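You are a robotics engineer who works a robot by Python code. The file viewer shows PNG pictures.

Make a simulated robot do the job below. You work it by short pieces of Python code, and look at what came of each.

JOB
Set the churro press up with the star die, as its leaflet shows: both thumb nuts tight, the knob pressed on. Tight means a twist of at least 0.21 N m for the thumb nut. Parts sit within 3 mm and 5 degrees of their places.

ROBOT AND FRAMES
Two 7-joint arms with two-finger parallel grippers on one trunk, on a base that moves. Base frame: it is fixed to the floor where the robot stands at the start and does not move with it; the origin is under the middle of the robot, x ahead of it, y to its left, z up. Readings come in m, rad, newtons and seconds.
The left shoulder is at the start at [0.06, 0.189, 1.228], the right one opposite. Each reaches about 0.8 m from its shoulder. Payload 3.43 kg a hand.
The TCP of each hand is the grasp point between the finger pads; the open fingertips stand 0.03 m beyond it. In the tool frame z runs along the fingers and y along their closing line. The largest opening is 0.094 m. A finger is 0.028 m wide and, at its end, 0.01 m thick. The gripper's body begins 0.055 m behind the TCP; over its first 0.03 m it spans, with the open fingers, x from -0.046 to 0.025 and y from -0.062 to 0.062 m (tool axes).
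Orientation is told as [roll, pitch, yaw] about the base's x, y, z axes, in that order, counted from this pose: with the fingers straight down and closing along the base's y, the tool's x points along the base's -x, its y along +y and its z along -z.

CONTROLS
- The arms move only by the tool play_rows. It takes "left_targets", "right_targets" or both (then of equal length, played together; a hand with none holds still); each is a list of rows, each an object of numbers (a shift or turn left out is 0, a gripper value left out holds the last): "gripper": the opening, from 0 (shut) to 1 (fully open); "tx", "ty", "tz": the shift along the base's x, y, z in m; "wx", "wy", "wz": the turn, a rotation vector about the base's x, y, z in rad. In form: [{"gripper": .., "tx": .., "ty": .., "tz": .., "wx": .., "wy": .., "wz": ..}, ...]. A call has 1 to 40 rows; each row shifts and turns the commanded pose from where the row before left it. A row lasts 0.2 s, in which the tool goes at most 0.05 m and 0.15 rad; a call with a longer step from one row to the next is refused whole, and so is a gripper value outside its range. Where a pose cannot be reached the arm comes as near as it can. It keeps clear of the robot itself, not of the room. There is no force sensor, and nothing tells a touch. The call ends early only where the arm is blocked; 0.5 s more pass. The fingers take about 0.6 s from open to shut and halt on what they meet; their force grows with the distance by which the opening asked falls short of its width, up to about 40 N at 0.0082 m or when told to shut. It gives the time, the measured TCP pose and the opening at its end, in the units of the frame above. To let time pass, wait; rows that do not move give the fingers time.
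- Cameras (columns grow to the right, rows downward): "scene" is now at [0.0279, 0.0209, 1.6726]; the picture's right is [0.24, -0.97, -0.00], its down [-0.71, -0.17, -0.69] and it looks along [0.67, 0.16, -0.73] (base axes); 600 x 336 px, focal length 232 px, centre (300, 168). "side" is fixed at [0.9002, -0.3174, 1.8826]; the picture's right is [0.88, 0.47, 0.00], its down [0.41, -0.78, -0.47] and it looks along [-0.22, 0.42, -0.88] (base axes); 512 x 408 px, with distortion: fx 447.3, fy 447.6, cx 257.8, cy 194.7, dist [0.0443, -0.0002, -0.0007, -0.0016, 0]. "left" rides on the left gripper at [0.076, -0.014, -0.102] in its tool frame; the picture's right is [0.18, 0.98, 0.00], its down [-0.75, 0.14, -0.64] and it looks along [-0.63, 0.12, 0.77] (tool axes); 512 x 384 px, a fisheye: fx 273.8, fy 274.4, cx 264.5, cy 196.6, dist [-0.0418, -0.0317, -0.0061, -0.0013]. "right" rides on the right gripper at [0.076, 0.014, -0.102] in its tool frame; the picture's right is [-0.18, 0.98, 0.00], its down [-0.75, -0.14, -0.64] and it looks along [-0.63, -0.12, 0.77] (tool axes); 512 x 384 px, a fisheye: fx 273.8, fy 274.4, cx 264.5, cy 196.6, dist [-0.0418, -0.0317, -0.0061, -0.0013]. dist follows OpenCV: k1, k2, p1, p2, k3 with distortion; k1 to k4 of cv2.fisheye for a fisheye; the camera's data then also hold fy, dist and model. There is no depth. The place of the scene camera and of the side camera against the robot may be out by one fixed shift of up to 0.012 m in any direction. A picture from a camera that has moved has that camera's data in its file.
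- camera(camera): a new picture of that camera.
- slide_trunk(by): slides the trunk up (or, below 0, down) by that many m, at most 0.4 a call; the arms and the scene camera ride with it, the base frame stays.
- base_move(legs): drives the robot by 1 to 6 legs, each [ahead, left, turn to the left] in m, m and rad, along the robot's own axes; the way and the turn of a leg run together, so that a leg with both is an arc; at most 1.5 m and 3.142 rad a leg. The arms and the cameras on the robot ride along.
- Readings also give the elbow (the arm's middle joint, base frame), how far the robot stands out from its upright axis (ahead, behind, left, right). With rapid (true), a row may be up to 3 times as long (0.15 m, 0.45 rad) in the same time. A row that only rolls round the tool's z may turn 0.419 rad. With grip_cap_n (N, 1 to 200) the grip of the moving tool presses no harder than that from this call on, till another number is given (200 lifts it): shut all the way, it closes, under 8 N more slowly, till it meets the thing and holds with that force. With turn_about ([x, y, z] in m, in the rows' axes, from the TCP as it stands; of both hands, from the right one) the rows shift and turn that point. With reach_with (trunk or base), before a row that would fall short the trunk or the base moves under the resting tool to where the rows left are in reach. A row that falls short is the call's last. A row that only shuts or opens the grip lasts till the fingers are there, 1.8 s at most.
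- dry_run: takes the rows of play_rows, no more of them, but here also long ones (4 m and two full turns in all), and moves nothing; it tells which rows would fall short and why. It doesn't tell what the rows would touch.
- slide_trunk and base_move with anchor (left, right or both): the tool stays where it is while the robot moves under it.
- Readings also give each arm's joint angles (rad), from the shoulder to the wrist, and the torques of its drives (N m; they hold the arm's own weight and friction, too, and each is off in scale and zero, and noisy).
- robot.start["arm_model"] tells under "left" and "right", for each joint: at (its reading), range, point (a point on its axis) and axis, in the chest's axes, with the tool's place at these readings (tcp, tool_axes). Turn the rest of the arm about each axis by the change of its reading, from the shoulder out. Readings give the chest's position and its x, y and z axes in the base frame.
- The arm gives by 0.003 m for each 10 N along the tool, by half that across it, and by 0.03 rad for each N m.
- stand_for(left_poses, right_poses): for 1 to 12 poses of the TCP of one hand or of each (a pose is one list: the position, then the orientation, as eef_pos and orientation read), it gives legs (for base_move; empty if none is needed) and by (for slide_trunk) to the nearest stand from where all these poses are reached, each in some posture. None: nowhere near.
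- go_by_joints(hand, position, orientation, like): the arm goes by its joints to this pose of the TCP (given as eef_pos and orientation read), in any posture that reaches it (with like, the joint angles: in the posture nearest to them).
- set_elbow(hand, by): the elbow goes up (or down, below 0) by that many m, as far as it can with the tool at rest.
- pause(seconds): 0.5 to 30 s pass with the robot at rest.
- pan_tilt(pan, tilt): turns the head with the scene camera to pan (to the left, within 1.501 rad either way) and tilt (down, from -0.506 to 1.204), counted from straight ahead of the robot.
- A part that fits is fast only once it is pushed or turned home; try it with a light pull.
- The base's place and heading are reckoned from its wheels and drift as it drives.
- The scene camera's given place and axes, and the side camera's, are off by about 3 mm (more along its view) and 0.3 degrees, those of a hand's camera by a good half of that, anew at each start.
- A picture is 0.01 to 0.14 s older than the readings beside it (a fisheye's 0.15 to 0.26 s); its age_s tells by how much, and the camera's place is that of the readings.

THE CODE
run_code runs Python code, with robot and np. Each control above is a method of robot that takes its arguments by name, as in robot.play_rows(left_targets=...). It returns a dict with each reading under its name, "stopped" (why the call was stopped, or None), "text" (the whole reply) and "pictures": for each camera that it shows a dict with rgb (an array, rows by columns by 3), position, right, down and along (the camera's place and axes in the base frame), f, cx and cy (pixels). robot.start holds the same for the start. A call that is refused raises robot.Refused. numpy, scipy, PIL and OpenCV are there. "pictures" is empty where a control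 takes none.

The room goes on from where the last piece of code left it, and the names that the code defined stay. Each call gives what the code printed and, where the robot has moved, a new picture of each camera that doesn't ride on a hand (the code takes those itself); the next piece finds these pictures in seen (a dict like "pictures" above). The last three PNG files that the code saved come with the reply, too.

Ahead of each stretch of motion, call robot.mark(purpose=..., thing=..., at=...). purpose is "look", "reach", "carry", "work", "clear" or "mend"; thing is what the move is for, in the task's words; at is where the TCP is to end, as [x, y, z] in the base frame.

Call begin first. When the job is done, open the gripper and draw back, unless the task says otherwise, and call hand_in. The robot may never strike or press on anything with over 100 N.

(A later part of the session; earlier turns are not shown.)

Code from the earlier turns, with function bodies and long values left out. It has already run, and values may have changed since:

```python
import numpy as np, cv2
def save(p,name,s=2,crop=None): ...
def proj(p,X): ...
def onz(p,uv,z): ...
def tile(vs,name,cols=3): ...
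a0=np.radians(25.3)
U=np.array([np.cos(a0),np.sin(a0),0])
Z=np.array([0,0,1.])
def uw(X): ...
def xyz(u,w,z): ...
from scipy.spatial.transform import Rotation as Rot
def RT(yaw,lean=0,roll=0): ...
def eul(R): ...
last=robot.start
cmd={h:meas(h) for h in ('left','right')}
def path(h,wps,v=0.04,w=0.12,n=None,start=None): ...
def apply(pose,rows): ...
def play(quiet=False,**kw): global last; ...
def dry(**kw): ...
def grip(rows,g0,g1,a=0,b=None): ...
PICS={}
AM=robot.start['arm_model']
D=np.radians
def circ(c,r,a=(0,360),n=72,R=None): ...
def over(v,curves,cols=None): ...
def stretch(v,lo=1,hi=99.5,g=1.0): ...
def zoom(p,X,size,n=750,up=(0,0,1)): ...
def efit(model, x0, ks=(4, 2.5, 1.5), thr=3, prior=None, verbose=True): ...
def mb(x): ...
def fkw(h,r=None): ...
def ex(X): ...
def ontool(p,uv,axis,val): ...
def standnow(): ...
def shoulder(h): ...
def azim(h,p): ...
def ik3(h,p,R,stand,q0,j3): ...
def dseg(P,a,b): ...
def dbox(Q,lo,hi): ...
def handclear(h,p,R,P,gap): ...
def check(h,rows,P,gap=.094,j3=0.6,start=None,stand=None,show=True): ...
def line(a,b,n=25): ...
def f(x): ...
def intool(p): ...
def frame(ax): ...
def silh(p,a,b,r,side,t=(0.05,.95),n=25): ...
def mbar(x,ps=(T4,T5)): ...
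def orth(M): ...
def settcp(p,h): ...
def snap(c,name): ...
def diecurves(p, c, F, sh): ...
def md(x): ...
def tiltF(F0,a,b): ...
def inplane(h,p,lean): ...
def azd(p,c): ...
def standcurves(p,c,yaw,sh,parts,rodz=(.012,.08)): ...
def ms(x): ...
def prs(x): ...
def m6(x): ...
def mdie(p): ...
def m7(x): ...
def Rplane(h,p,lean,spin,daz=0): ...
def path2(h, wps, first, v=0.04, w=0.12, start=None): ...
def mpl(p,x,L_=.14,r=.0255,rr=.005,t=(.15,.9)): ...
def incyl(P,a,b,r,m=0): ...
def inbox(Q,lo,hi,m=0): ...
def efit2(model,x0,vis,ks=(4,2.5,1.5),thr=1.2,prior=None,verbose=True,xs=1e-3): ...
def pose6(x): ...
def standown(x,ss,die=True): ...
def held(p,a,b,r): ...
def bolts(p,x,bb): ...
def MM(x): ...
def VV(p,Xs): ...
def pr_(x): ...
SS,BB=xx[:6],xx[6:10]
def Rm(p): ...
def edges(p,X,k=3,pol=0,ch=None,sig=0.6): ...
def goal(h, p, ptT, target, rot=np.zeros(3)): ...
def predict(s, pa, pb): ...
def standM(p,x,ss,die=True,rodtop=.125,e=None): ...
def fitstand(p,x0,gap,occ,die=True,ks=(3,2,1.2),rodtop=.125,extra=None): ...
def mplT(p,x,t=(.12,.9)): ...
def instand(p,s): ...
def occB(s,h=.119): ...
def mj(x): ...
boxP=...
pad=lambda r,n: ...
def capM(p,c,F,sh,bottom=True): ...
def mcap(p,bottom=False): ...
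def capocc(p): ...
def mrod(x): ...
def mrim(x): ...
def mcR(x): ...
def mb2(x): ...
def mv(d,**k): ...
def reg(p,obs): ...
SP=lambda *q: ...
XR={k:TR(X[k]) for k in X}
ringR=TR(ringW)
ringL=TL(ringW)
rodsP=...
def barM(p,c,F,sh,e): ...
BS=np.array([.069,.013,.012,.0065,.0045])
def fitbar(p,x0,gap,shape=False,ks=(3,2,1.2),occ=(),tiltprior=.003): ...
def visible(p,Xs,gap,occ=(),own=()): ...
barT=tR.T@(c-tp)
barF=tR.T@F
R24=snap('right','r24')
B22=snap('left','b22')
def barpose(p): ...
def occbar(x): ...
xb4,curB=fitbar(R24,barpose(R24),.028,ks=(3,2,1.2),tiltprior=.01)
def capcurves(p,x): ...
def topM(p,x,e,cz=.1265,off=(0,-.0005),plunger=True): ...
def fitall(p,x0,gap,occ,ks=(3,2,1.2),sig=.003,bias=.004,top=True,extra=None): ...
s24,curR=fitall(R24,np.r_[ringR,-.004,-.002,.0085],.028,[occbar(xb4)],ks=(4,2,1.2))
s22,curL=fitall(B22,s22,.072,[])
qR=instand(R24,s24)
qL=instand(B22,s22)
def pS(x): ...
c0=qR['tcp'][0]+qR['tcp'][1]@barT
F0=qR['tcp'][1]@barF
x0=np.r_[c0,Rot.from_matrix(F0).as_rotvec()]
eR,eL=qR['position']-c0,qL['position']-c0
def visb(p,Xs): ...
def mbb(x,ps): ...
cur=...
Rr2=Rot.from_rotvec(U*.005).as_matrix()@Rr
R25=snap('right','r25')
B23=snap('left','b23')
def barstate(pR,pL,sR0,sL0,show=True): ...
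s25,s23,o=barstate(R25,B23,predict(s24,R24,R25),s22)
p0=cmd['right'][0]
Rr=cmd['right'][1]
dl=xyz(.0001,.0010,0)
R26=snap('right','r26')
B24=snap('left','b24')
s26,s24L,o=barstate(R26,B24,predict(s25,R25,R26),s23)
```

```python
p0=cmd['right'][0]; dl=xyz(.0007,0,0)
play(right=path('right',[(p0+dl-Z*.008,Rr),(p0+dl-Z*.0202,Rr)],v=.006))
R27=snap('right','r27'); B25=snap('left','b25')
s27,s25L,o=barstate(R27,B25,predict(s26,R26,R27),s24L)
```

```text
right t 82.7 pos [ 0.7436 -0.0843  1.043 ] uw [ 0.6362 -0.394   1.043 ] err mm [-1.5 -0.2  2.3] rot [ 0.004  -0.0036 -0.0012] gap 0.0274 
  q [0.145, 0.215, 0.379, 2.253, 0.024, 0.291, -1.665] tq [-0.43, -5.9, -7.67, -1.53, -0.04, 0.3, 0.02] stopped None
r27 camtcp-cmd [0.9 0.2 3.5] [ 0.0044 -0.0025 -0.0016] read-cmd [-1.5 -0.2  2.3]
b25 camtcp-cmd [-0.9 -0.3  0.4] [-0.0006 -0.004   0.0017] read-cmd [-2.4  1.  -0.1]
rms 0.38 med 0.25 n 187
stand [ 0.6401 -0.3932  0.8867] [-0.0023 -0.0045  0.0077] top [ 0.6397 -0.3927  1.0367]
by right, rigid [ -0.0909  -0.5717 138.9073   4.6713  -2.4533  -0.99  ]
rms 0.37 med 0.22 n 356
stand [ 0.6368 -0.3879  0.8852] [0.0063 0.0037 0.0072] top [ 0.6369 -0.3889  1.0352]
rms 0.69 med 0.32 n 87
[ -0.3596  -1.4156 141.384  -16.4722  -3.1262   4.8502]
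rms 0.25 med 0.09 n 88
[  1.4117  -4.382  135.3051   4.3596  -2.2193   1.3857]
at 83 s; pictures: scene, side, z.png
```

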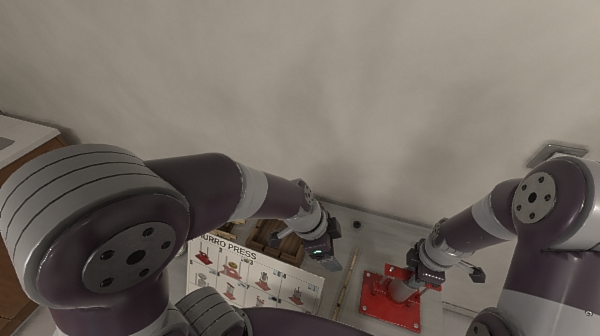

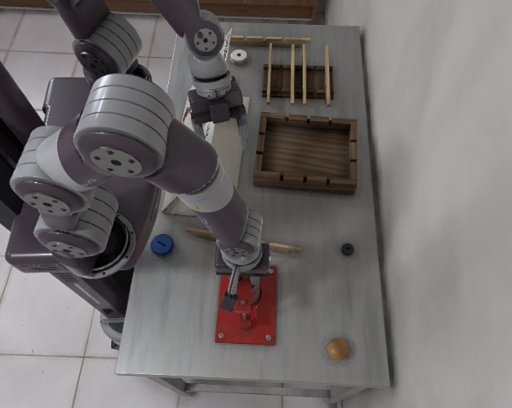

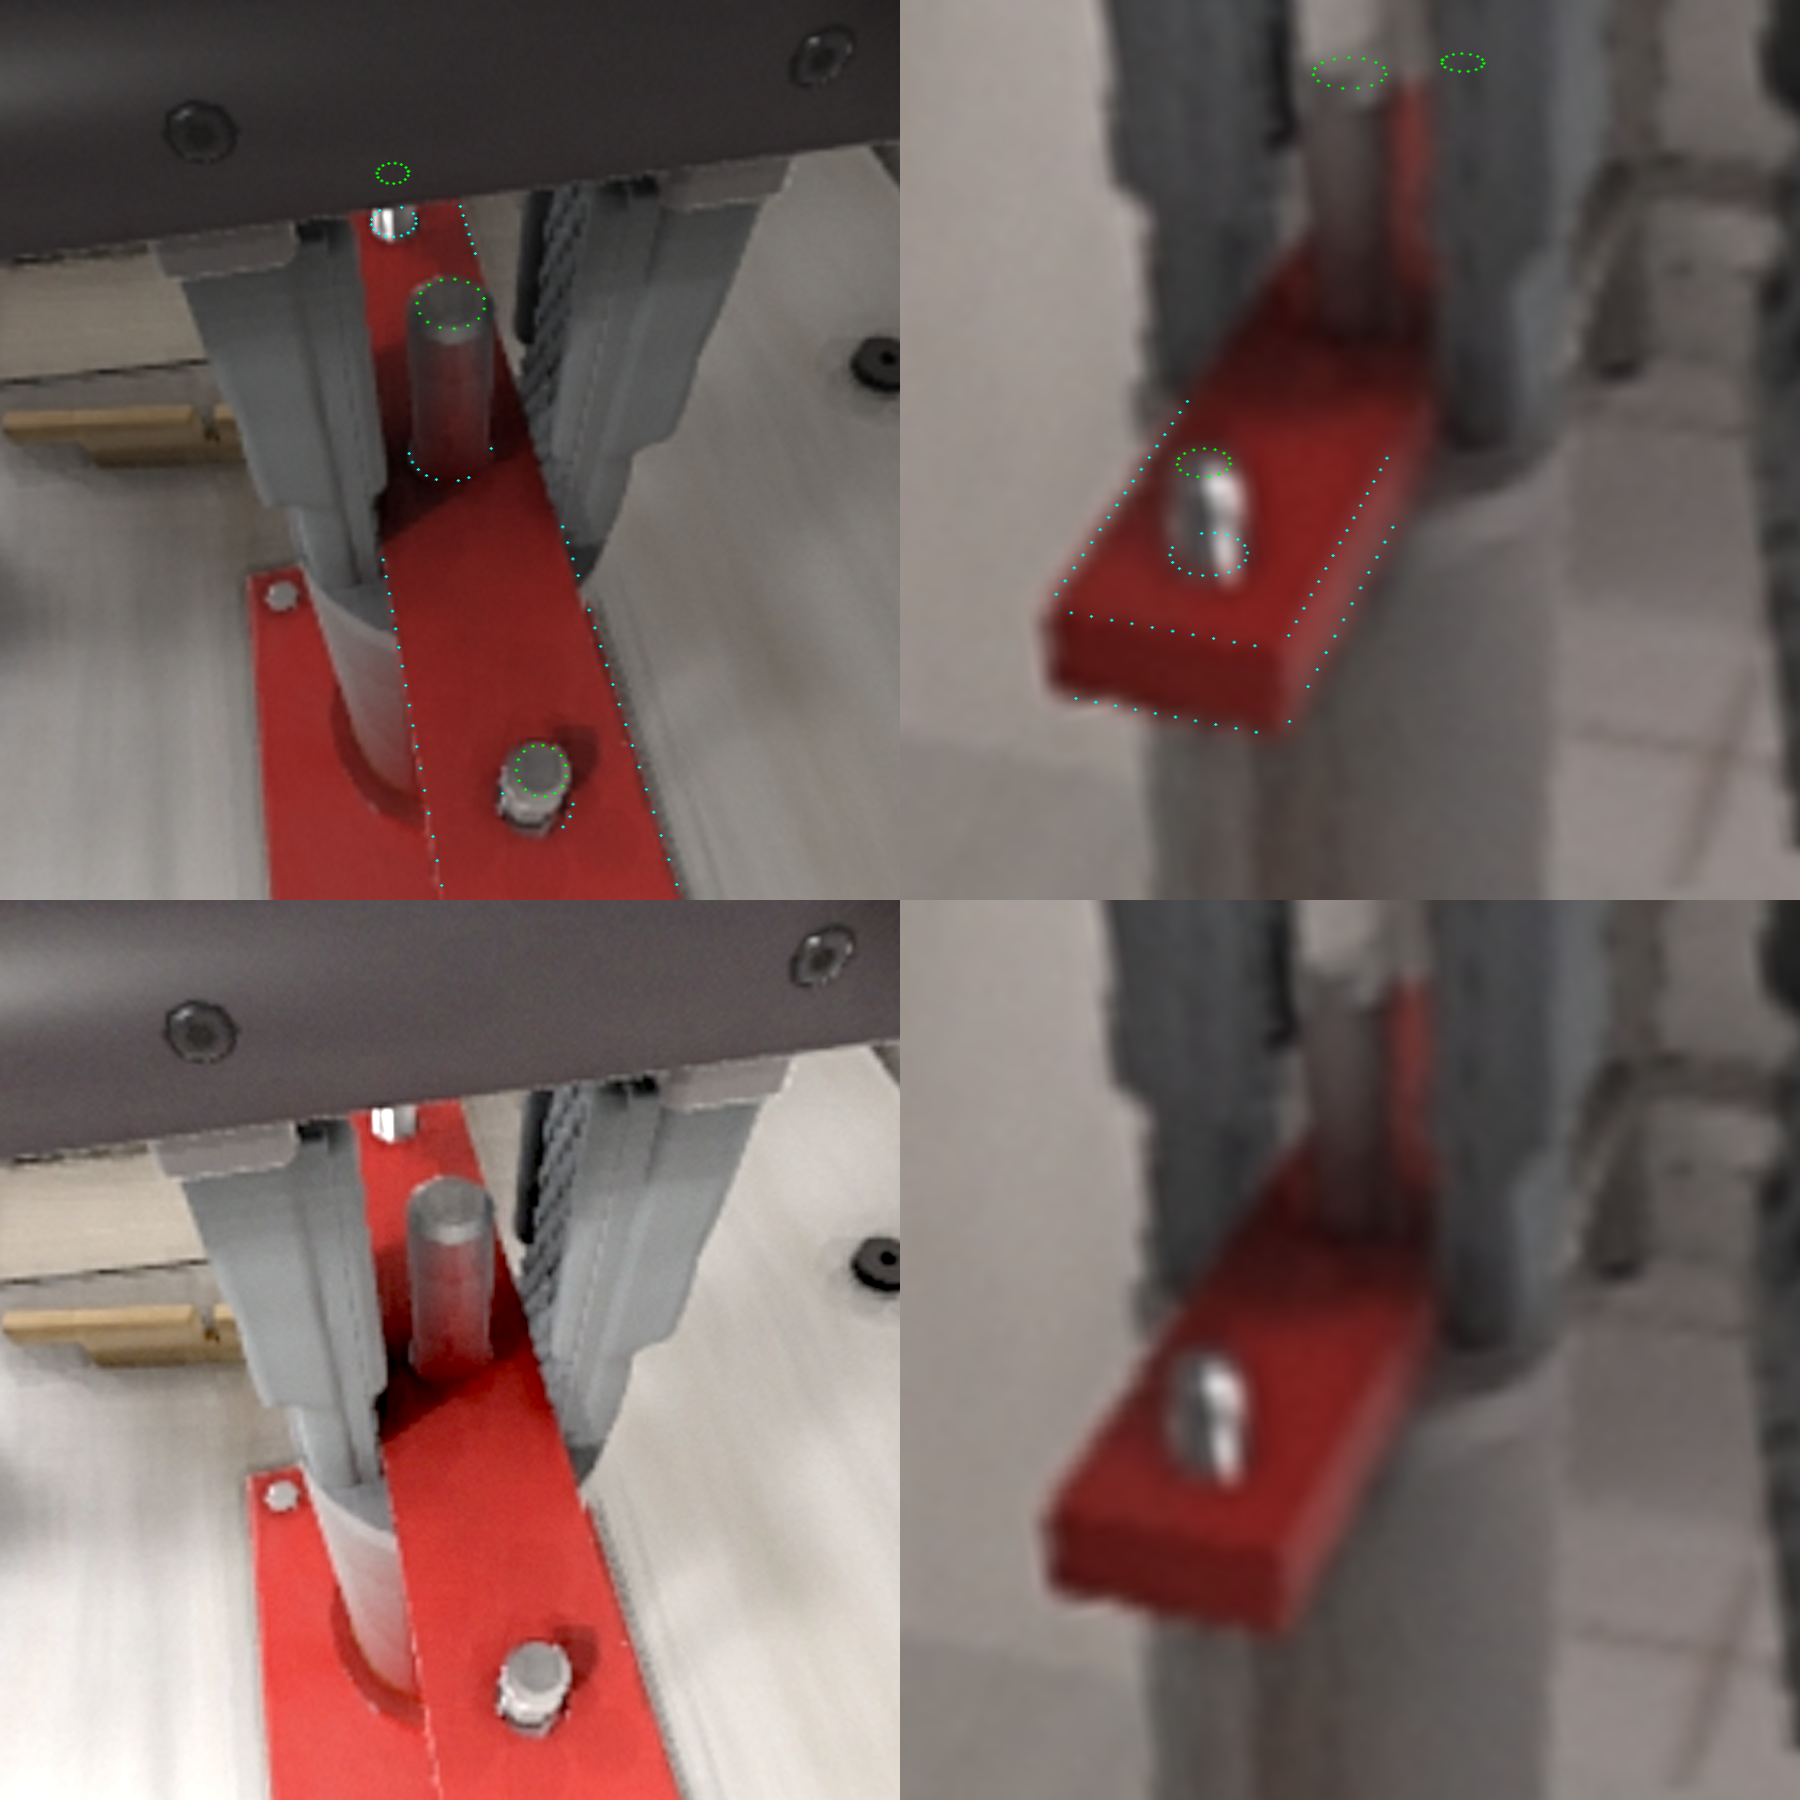

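```python
import inspect
print({k:np.round(uw(v),4) for k,v in XR.items()})
print(np.round(AM['right']['range'],3),np.round(AM['left']['range'],3))
```

```text
{'boltFL': array([ 0.694 , -0.3146,  0.8129]), 'boltNL': array([ 0.5842, -0.3155,  0.8138]), 'ring': array([ 0.64  , -0.3958,  0.8833]), 'rodLb': array([ 0.6403, -0.3393,  0.8856]), 'ptip': array([ 0.4149, -0.4049,  0.9591]), 'pbase': array([ 0.4139, -0.4047,  0.819 ]), 'lbaseR': array([ 0.5861, -0.1739,  0.8035]), 'bar0': array([ 0.8329, -0.2263,  0.8108]), 'boltFR': array([ 0.6954, -0.4745,  0.8129]), 'boltNR': array([ 0.5852, -0.4752,  0.8137]), 'rodLt': array([ 0.6413, -0.3398,  1.0306]), 'rodRt': array([ 0.6417, -0.4517,  1.0304]), 'rodRb': array([ 0.6406, -0.4519,  0.8844]), 'die': array([ 0.8606, -0.4057,  0.8191]), 'knob': array([ 0.8525, -0.4932,  0.8243]), 'nutR': array([ 0.8867, -0.2454,  0.812 ]), 'bar2': array([ 0.8341, -0.2818,  0.8109]), 'bar1': array([ 0.8318, -0.1703,  0.811 ]), 'cap': array([ 0.7378, -0.1529,  0.8136]), 'tc': array([ 0.9729, -0.5586,  0.7935])}
[[-2.251  2.251]
 [-0.314  2.705]
 [-0.454  1.658]
 [ 0.035  2.566]
 [-2.862  2.862]
 [-2.007  0.96 ]
 [-3.002  3.002]] [[-2.251  2.251]
 [-0.314  2.705]
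 [-0.454  1.658]
 [ 0.035  2.566]
 [-2.862  2.862]
 [-2.007  0.96 ]
 [-3.002  3.002]]
at 83 s; pictures: none, as the robot has not moved
```

```python
Sd=snap('side','Sd30'); Sc=snap('scene','Sc30'); B30=snap('left','B30'); R30=snap('right','R30')
save(Sd,'a.png',2); save(Sc,'b.png',2); tile([B30,R30],'c.png',2)
```

```text
B30 camtcp-cmd [-0.9 -0.3  0.4] [-0.0006 -0.004   0.0017] read-cmd [-2.4  1.  -0.1]
R30 camtcp-cmd [0.9 0.2 3.5] [ 0.0044 -0.0025 -0.0016] read-cmd [-1.5 -0.2  2.3]
at 83 s; pictures: a.png, b.png, c.png
```

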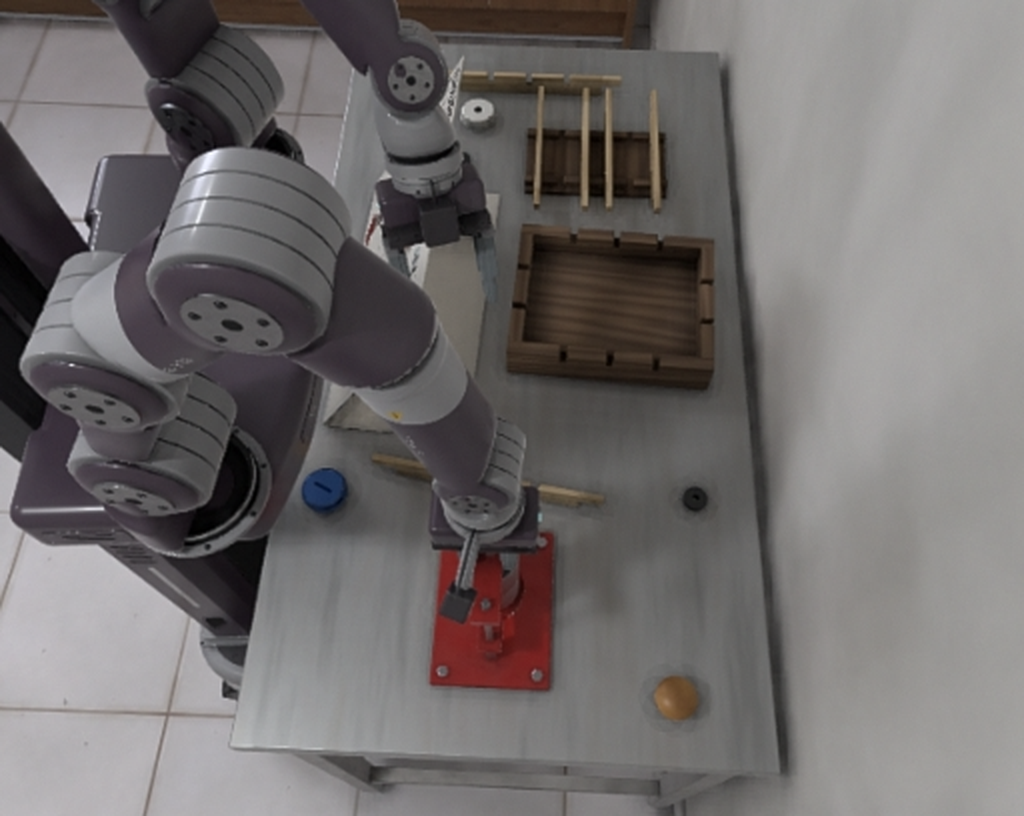

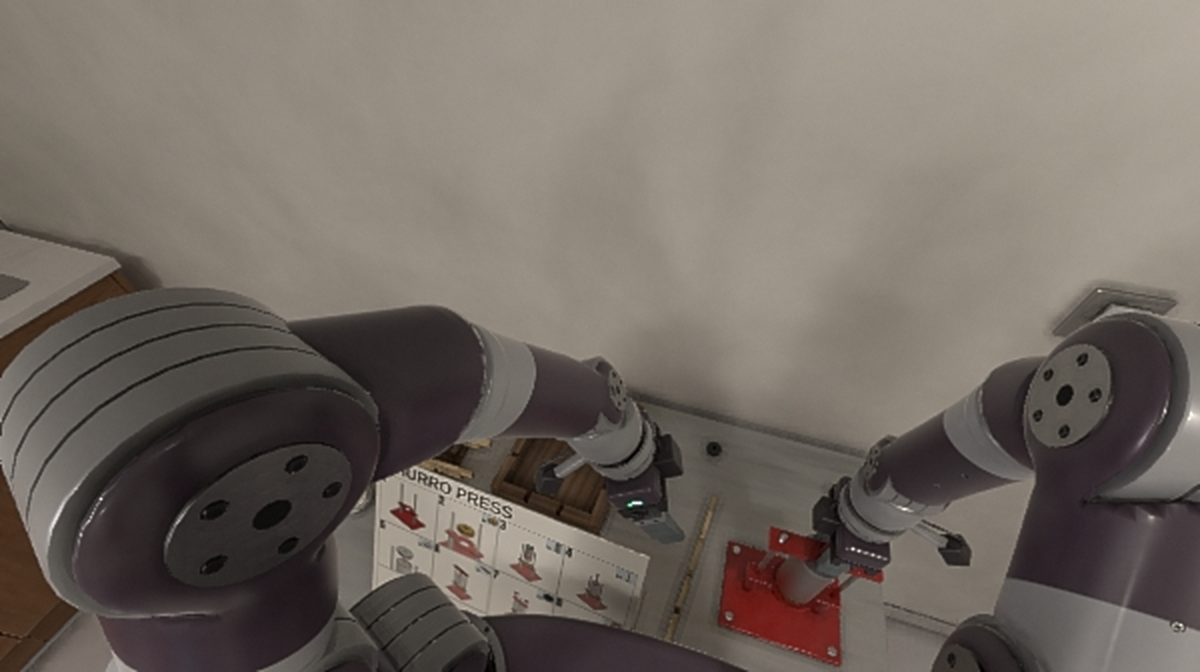

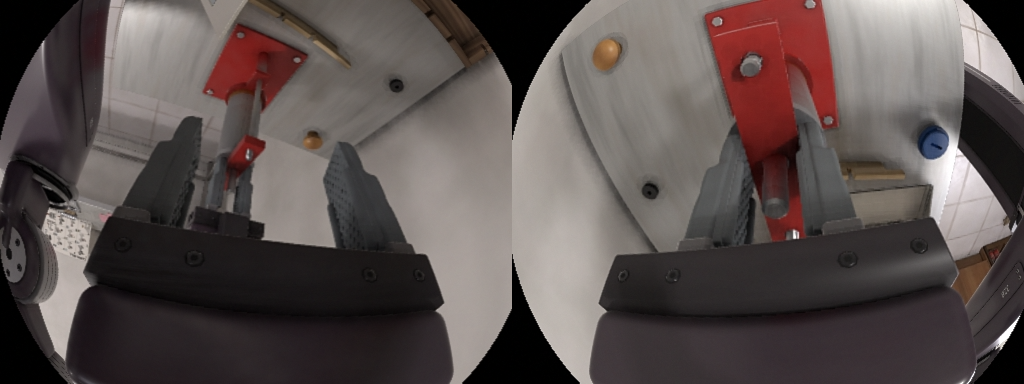

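```python
print(list(PICS.keys()))
vs=[]
for n in ['R20','R21','R22','R23','R27','B30']:
    if n in PICS:
        p=PICS[n]; v=zoom(p,XR['nutR'],0.07,400); vs.append(over(v,[circ(np.r_[XR['nutR'][:2],0.8135],.015,n=24)])); print(n,np.round(uw(p['position']),3))
tile(vs,'a.png',3)
```

```text
['b1', 'b2', 'b3', 'b4', 'r1', 'b5', 'S', 'r2', 'r3', 'r4', 'r5', 'r6', 'r7', 'r8', 'b6', 'r9', 'b7', 'b8', 's_b', 'c_b', 'b9', 'r10', 'r11', 'b10', 'r12', 'b11', 'r13', 'b12', 'b13', 'r14', 'b14', 'b15', 'b16', 'r15', 'b17', 'r16', 'b18', 'r17', 'b19', 'r18', 'b20', 'r19', 'b21', 'r20', 'r21', 'r22', 'r23', 'r24', 'b22', 'r25', 'b23', 'r26', 'b24', 'r27', 'b25', 'Sd30', 'Sc30', 'B30', 'R30']
B30 [ 0.534 -0.061  1.222]
at 83 s; pictures: a.png
```

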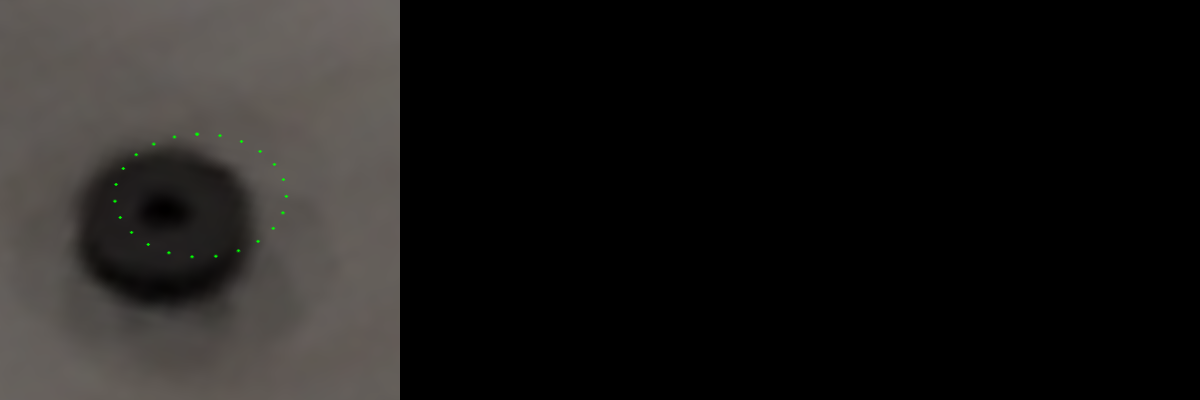

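```python
vs=[]
for n in ['r20','r21','r22','r23','r24','R30']:
    p=PICS[n]; v=zoom(p,XR['nutR'],0.07,400); vs.append(over(v,[circ(np.r_[XR['nutR'][:2],0.8135],.015,n=24)])); print(n,np.round(uw(p['position']),3))
tile(vs,'a.png',3)
```

```text
r20 [ 0.541 -0.508  1.206]
r21 [ 0.82  -0.302  1.006]
r22 [ 0.821 -0.301  0.935]
r23 [ 0.821 -0.301  0.935]
r24 [ 0.624 -0.473  1.2  ]
R30 [ 0.624 -0.472  1.146]
at 83 s; pictures: a.png
```

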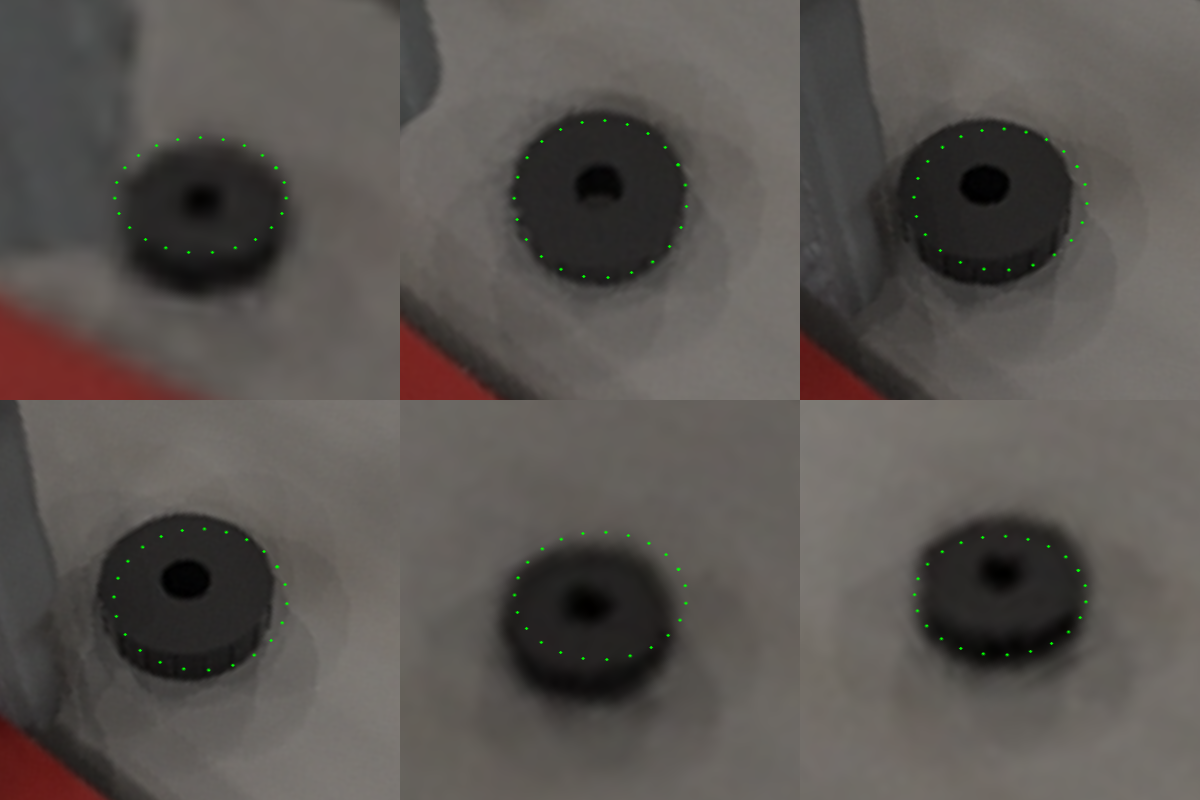

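```python
def nutM(p,c,F,sh,bottom=True):
    e=F.T@(p['position']-c); a=np.degrees(np.arctan2(e[1],e[0]))
    o=[(p,circ(c,sh[0],(a+100,a+260),36,F),0),(p,circ(c,sh[1],(0,345),24,F),0)]
    if bottom: o.append((p,circ(c-F[:,2]*sh[2],sh[0],(a-60,a+60),24,F),0))
    return o
vs=[];NR=[]
for n in ['r21','r22','r23']:
    p=PICS[n]; v=zoom(p,XR['nutR'],0.07,400)
    c0=onz(v,{'r21':(198,185),'r22':(185,185),'r23':(185,179)}[n],0.8135)
    x=efit(lambda x:nutM(p,np.r_[x[:2],0.8135],np.eye(3),x[2:]),np.r_[c0[:2],.015,.004,.008],ks=(2,1.2,1),thr=2)
    c=np.r_[x[:2],.8135]; print(n,uw(c)); NR.append(c)
    vs.append(over(zoom(p,c,.05,400),[m[1] for m in nutM(p,c,np.eye(3),x[2:])]))
tile(vs,'a.png',3)
print(cmd['right'][0],uw(cmd['right'][0]),eul(cmd['right'][1]))
```

```text
fit [0.9071 0.1589 0.0151 0.0041 0.009 ] rms px 0.17 n 84 sd mm [0.03 0.04 0.04 0.03 0.26]
r21 [ 0.888  -0.244   0.8135]
fit [0.905  0.1603 0.0151 0.0043 0.0089] rms px 0.14 n 83 sd mm [0.02 0.02 0.02 0.02 0.1 ]
r22 [ 0.8867 -0.2418  0.8135]
fit [0.9056 0.1613 0.0152 0.0043 0.0091] rms px 0.18 n 84 sd mm [0.02 0.03 0.03 0.02 0.13]
r23 [ 0.8877 -0.2412  0.8135]
[ 0.7451 -0.0841  1.0407] [ 0.6377 -0.3945  1.0407] [-0.     -0.005   2.0182]
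at 83 s; pictures: a.png
```

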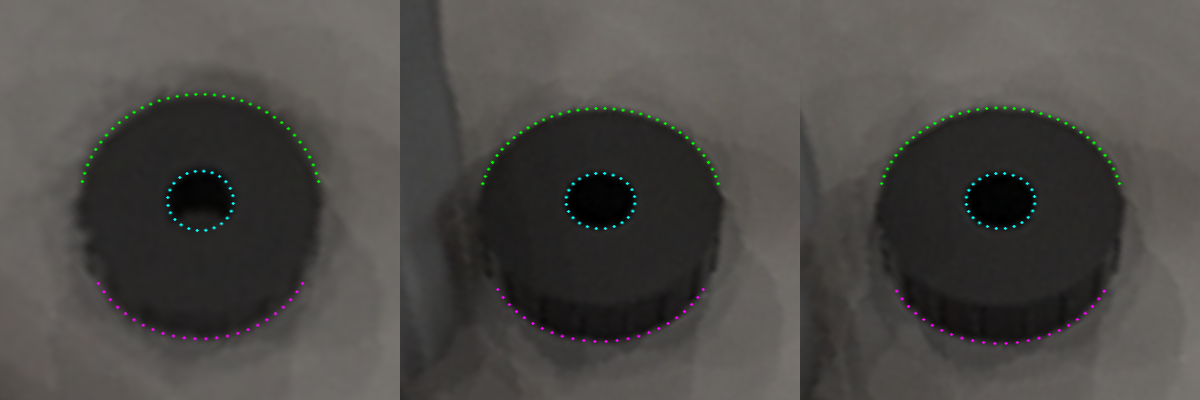

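```python
p0,Rr=cmd['right']
nR=np.mean(NR,0)
Rv=RT(a0+D(90))
pre=np.r_[nR[:2],0.868]
rows0=grip([dict(),dict()],.0274,.042)
rows1=path('right',[(p0+[0,0,.03],Rr),(p0+[0,0,.062],Rr),(xyz(.69,-.365,1.115),Rv),(xyz(.80,-.29,1.05),Rv),(np.r_[nR[:2],.93],Rv),(pre,Rv)],v=.04)
grip(rows1,.042,.052,6,12)
rows=rows0+rows1
print(len(rows))
check('right',rows,np.r_[rodsP,boxP],.042,.38,True)
dry(right=rows)
```

```text
17
Traceback (most recent call last):
  File "code82", line 10, in <module>
    check('right',rows,np.r_[rodsP,boxP],.042,.38,True)
    ~~~~~^^^^^^^^^^^^^^^^^^^^^^^^^^^^^^^^^^^^^^^^^^^^^^
  File "code18", line 27, in check
    pp=apply(pp,[r]); gap=r['gripper']*.094 if 'gripper' in r else gap
  File "code6", line 30, in apply
    p,R=pose; p=p.copy()
    ^^^
TypeError: cannot unpack non-iterable bool object
at 83 s; pictures: none, as the robot has not moved
```

```python
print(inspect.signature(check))
check('right',rows,np.r_[rodsP,boxP],gap=.042,j3=.38,show=True)
_=dry(right=rows)
```

```text
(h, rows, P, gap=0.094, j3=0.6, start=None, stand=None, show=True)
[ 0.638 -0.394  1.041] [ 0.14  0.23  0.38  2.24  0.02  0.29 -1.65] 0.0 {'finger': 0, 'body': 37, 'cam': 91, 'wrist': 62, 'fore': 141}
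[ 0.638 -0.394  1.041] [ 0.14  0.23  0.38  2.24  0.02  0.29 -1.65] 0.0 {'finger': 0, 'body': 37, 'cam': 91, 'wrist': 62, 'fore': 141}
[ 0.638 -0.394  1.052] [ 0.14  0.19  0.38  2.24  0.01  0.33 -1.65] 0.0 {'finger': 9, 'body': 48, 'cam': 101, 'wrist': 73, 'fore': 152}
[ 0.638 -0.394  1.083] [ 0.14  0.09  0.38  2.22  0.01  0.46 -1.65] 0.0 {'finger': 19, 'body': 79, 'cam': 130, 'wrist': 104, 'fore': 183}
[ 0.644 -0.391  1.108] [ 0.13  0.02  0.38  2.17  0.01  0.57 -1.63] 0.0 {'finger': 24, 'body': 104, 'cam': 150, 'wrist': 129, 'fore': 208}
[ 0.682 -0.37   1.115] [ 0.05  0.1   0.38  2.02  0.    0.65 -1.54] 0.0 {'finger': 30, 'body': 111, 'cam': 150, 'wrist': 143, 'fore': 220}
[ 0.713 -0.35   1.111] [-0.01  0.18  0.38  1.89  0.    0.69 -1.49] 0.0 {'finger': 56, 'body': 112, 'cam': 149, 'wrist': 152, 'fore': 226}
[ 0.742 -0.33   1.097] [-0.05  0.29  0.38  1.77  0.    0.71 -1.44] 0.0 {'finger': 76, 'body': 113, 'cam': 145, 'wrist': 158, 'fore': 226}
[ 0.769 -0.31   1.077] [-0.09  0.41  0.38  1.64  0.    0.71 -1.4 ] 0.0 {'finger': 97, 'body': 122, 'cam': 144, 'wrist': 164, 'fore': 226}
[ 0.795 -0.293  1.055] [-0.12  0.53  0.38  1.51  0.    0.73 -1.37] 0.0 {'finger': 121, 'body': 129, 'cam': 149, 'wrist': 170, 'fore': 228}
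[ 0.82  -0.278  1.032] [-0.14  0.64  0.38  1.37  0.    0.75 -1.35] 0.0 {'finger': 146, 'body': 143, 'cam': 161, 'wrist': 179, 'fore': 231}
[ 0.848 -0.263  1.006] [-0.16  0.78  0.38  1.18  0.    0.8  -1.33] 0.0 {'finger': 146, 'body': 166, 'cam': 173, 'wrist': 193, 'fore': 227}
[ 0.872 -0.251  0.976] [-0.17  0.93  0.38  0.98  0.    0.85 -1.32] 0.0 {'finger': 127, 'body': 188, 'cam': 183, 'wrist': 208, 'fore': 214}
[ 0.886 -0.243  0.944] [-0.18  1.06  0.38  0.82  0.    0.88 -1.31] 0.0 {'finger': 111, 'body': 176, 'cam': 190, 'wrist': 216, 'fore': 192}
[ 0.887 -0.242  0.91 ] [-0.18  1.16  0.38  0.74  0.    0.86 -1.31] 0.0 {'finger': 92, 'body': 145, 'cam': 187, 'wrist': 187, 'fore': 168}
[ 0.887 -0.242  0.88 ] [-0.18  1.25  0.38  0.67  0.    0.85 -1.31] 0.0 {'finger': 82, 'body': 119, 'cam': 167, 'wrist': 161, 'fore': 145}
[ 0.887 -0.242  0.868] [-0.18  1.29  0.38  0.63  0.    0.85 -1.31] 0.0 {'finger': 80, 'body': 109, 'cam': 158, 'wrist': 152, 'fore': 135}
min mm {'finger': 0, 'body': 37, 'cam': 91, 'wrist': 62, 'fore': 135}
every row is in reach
at 83 s; pictures: scene, side
```

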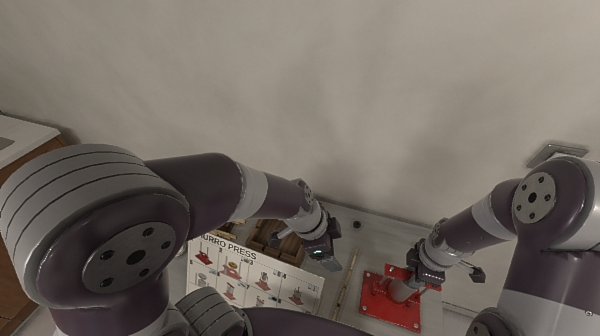

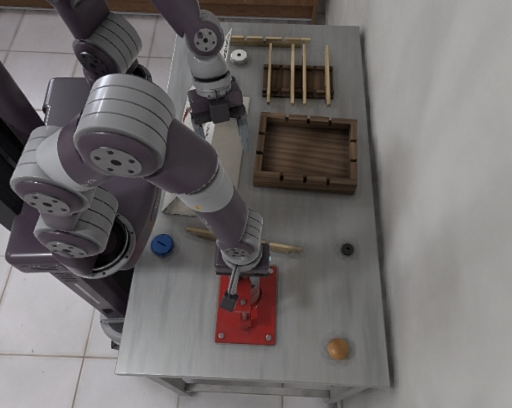

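```python
robot.mark(purpose='clear',thing='crossbar',at=list(apply(cmd['right'],rows[:5])[0]))
# release and rise flow straight into the reach
robot.mark(purpose='reach',thing='thumb nut',at=list(np.r_[nR[:2],0.835]))
play(right=rows)
R31=snap('right','R31'); B31=snap('left','B31')
p=R31
x=efit(lambda x:nutM(p,x[:3],np.eye(3),[.0151,.0042,.009]),np.r_[nR],ks=(5,3,1.5,1),thr=2,prior=lambda x:(x[2]-.8135)/.001*.3)
print(uw(x))
tile([over(zoom(p,x,.09,600),[m[1] for m in nutM(p,x,np.eye(3),[.0151,.0042,.009])]),zoom(B31,xyz(.638,-.387,1.02),.2,600)],'a.png',2)
tile([B31,R31],'c.png',2)
```

```text
right t 86.9 pos [0.9055 0.1611 0.868 ] uw [ 0.8875 -0.2413  0.868 ] err mm [-0.4  0.9  0. ] rot [-0.004   0.0014 -0.0024] gap 0.0517 
  q [-0.183, 1.379, 0.079, 0.909, -0.003, 0.775, -1.304] tq [-0.47, -16.49, -15.03, -5.11, -0.07, -0.02, 0.04] stopped None
R31 camtcp-cmd [0.2 0.8 0.1] [-0.0017  0.0017 -0.0017] read-cmd [-0.4  0.9  0. ]
B31 camtcp-cmd [0.3 0.6 0.7] [-0.0023 -0.0038  0.002 ] read-cmd [-1.   1.2  0.1]
fit [0.9058 0.1597 0.806 ] rms px 0.33 n 85 sd mm [0.06 0.17 0.37]
[ 0.8871 -0.2427  0.806 ]
at 87 s; pictures: scene, side, a.png, c.png
```

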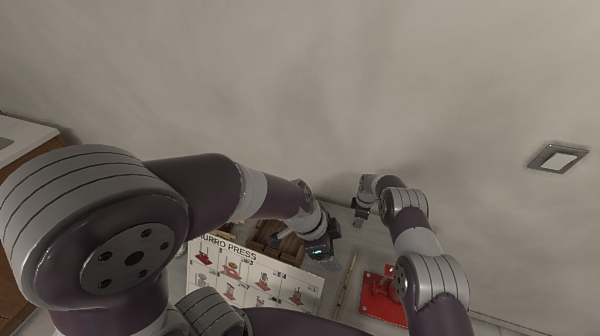

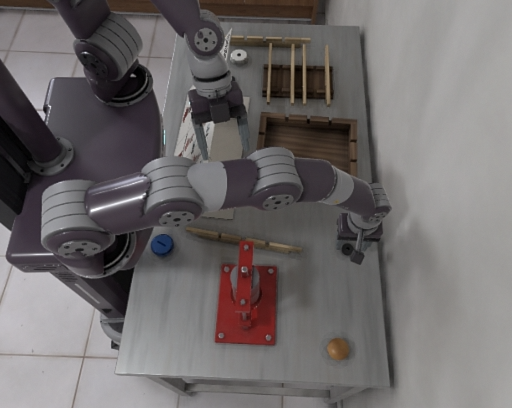

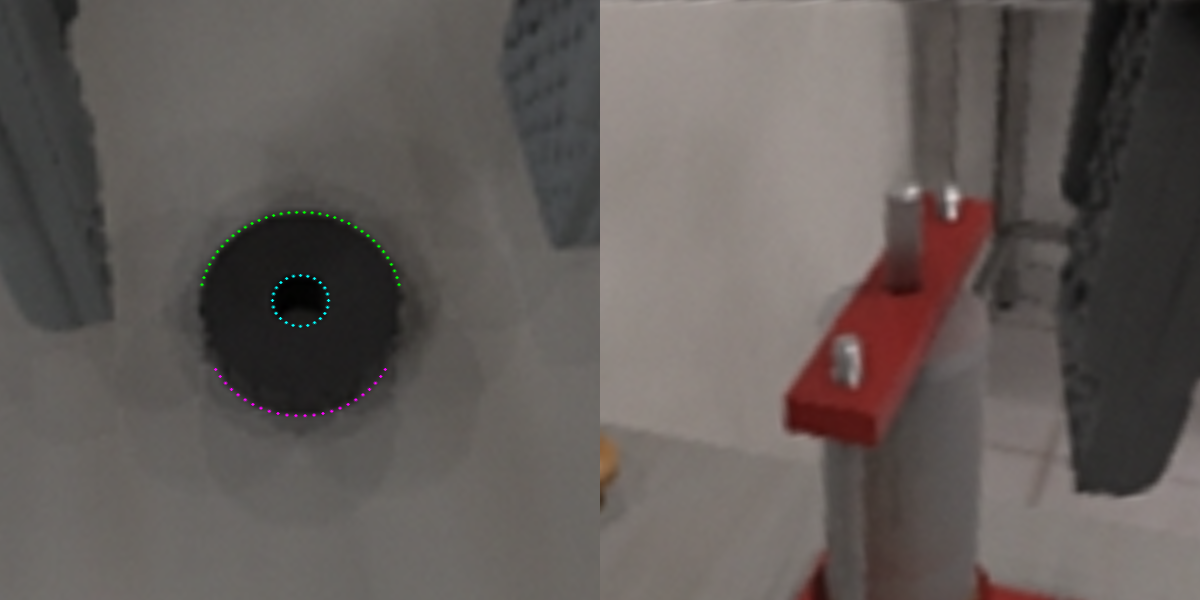

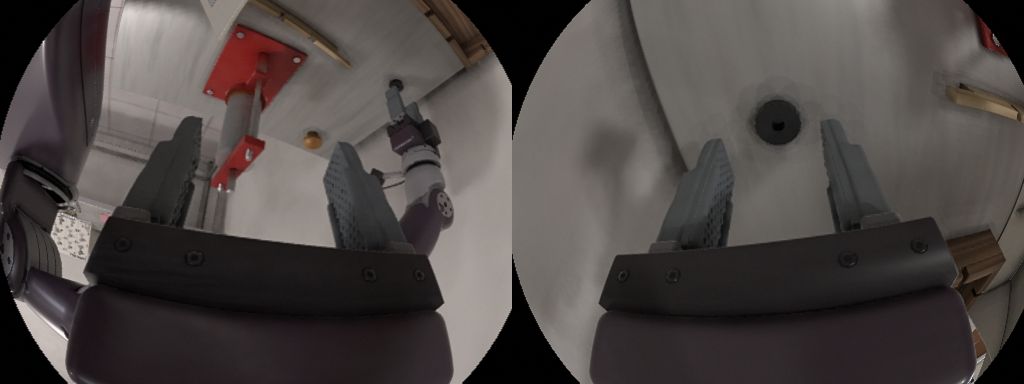

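```python
R31b=snap('right','R31b')
vs=[]
for p in (R31,R31b):
    x=efit(lambda x:nutM(p,np.r_[x[:2],0.8135],np.eye(3),x[2:]),np.r_[onz(p,proj(p,[0.9058,0.1597,0.806]),.8135)[:2],.015,.004,.008],ks=(2,1.2,1),thr=2)
    c=np.r_[x[:2],.8135]; print(uw(c), uw(p['position']),p.get('age_s'))
    vs.append(over(zoom(p,c,.05,600),[m[1] for m in nutM(p,c,np.eye(3),x[2:])]))
tile(vs,'a.png',2)
print(last['chest position'])
for n in ['r21','r22','r23','R31','R31b']:
    print(n,proj(PICS[n],nR), PICS[n]['position'])
```

```text
R31b camtcp-cmd [0.2 0.8 0.1] [-0.0017  0.0017 -0.0017] read-cmd [-0.4  0.9  0. ]
fit [0.9067 0.1563 0.0144 0.0041 0.0084] rms px 0.21 n 84 sd mm [0.03 0.04 0.04 0.04 0.28]
[ 0.8865 -0.2462  0.8135] [ 0.8738 -0.3176  0.9706] 0.241
fit [0.9067 0.1563 0.0144 0.0041 0.0084] rms px 0.25 n 84 sd mm [0.04 0.05 0.05 0.04 0.33]
[ 0.8865 -0.2462  0.8135] [ 0.8738 -0.3176  0.9706] 0.241
[0.3547, -0.0467, 1.2299]
r21 [190.1427 102.8161] [0.8705 0.0777 1.0063]
r22 [159.2946 148.3131] [0.8704 0.0789 0.9348]
r23 [159.4467 148.6522] [0.8706 0.0788 0.9349]
R31 [265.1161 130.3886] [0.9257 0.0863 0.9706]
R31b [265.1161 130.3886] [0.9257 0.0863 0.9706]
at 87 s; pictures: a.png
```

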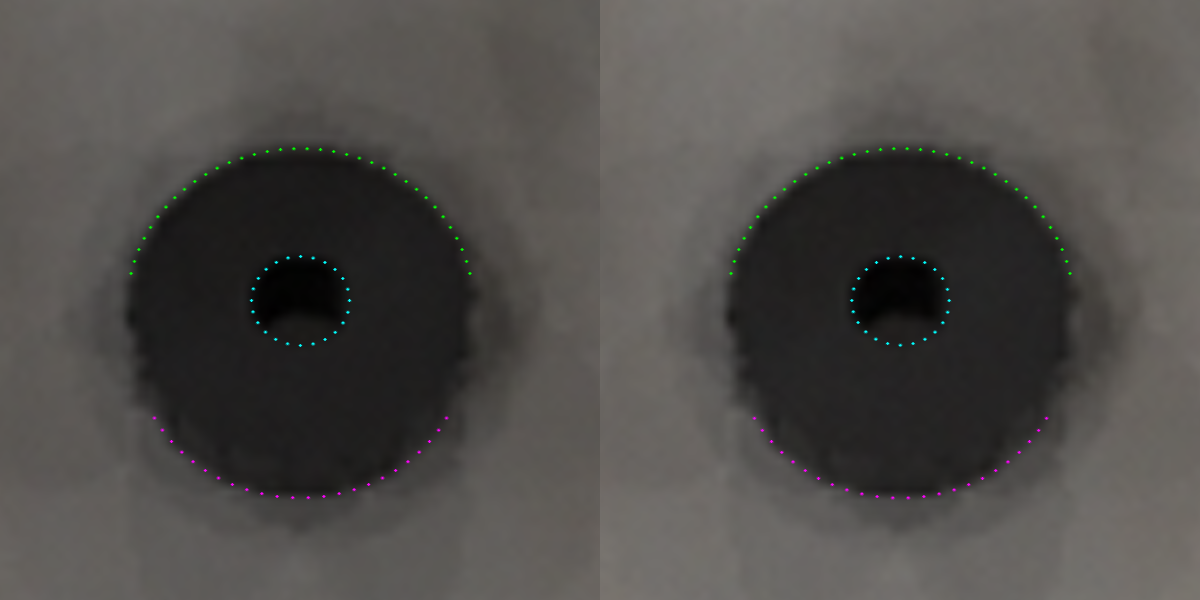

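```python
last=robot.pause(seconds=0.5)
R31c=snap('right','R31c'); p=R31c
x=efit(lambda x:nutM(p,np.r_[x[:2],0.8135],np.eye(3),x[2:]),np.r_[.9067,.1563,.015,.004,.008],ks=(4,2,1.2,1),thr=2)
c=np.r_[x[:2],.8135]; print(uw(c), uw(p['position']),p.get('age_s'))
print(last['right_eef_pos'],last['right_joint angles'],last['chest position'],last['time_s'])
print(uw(fkw('right')[0]))
tile([over(zoom(p,c,.05,600),[m[1] for m in nutM(p,c,np.eye(3),x[2:])])],'a.png',1)
```

```text
R31c camtcp-cmd [-0.1  0.9  0.2] [-0.0005  0.0002 -0.0017] read-cmd [-0.7  1.   0.1]
fit [ 0.9065  0.1571  0.0169  0.0017 -0.0045] rms px 0.46 n 56 sd mm [0.12 0.15 0.17 0.12 0.88]
[ 0.8867 -0.2453  0.8135] [ 0.8734 -0.3174  0.9706] 0.25
[0.9052, 0.1612, 0.8681] [-0.183, 1.377, 0.08, 0.913, -0.003, 0.771, -1.304] [0.3545, -0.0467, 1.2299] 87.4
[ 0.8866 -0.2402  0.8695]
at 87 s; pictures: scene, side, a.png
```

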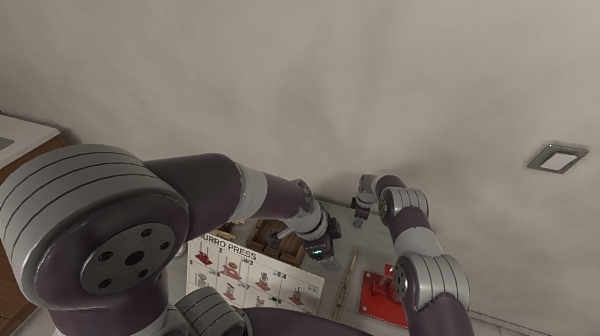

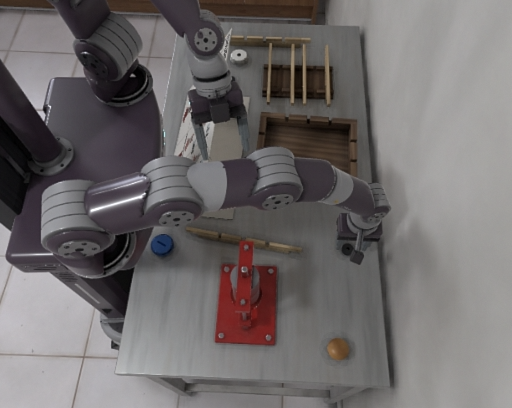

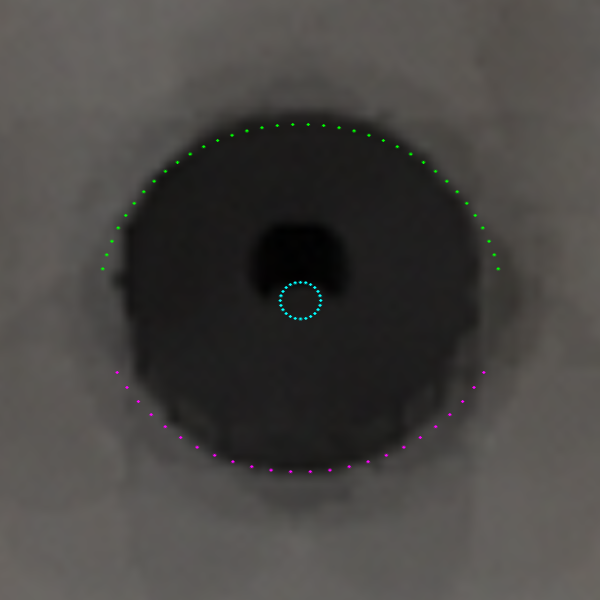

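```python
x=efit(lambda x:nutM(p,np.r_[x[:2],0.8135],np.eye(3),x[2:]),np.r_[nR[:2],.015,.0042,.009],ks=(2,1.2,1),thr=2)
c=np.r_[x[:2],.8135]; print(uw(c)); nR1=c
tile([over(zoom(p,c,.05,600),[m[1] for m in nutM(p,c,np.eye(3),x[2:])])],'a.png',1)
print(p['tcp'][1].T@(c-p['tcp'][0]))
```

```text
fit [0.9056 0.1601 0.0152 0.0042 0.009 ] rms px 0.2 n 84 sd mm [0.03 0.04 0.04 0.03 0.27]
[ 0.8871 -0.2423  0.8135]
[0.0008 0.0007 0.0547]
at 87 s; pictures: a.png
```

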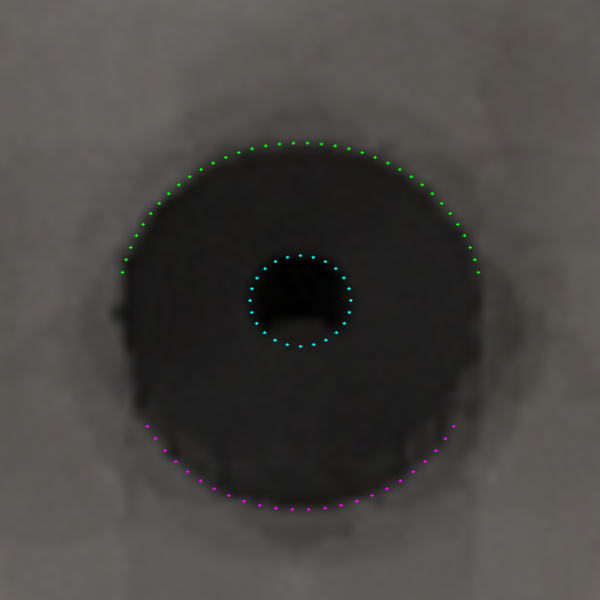

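```python
g,Rg=goal('right',R31c,np.array([.0005,-.001,.0195]),nR1)
print(uw(g),uw(cmd['right'][0]))
rows=path('right',[(g,Rg)],v=.02)
grip(rows,.052,.044)
rows+= [dict(),dict(gripper=0.0),dict(),dict()]
robot.mark(purpose='reach',thing='thumb nut',at=list(g))
play(right=rows,grip_cap_n=25)
R32=snap('right','R32'); p=intool(R32)
xn=efit(lambda x:nutM(p,x[:3],np.diag([1.,-1,-1]),[.0151,.0042,.009]),[.0005,-.001,.0195],ks=(3,2,1),thr=2)
tile([over(zoom(p,xn,.07,700,up=(0,0,-1)),[m[1] for m in nutM(p,xn,np.diag([1.,-1,-1]),[.0151,.0042,.009])]),zoom(p,xn,.07,700,up=(0,0,-1))],'a.png',2)
```

```text
[ 0.8858 -0.2427  0.8328] [ 0.8875 -0.2423  0.868 ]
right t 89.7 pos [0.9029 0.1583 0.8334] uw [ 0.8839 -0.2427  0.8334] err mm [-1.7 -0.9  0.6] rot [ 0.0012 -0.0049 -0.0024] gap 0.0272 
  q [-0.182, 1.468, 0.082, 0.848, -0.002, 0.737, -1.306] tq [-0.11, -15.66, -15.45, -5.37, -0.1, 0.08, -0.04] stopped None
R32 camtcp-cmd [-0.9 -1.3  0.7] [ 0.0032 -0.0042  0.0006] read-cmd [-1.7 -0.9  0.6]
fit [-0.0006 -0.0012  0.0197] rms px 0.31 n 72 sd mm [0.15 0.05 0.24]
at 90 s; pictures: scene, side, a.png
```

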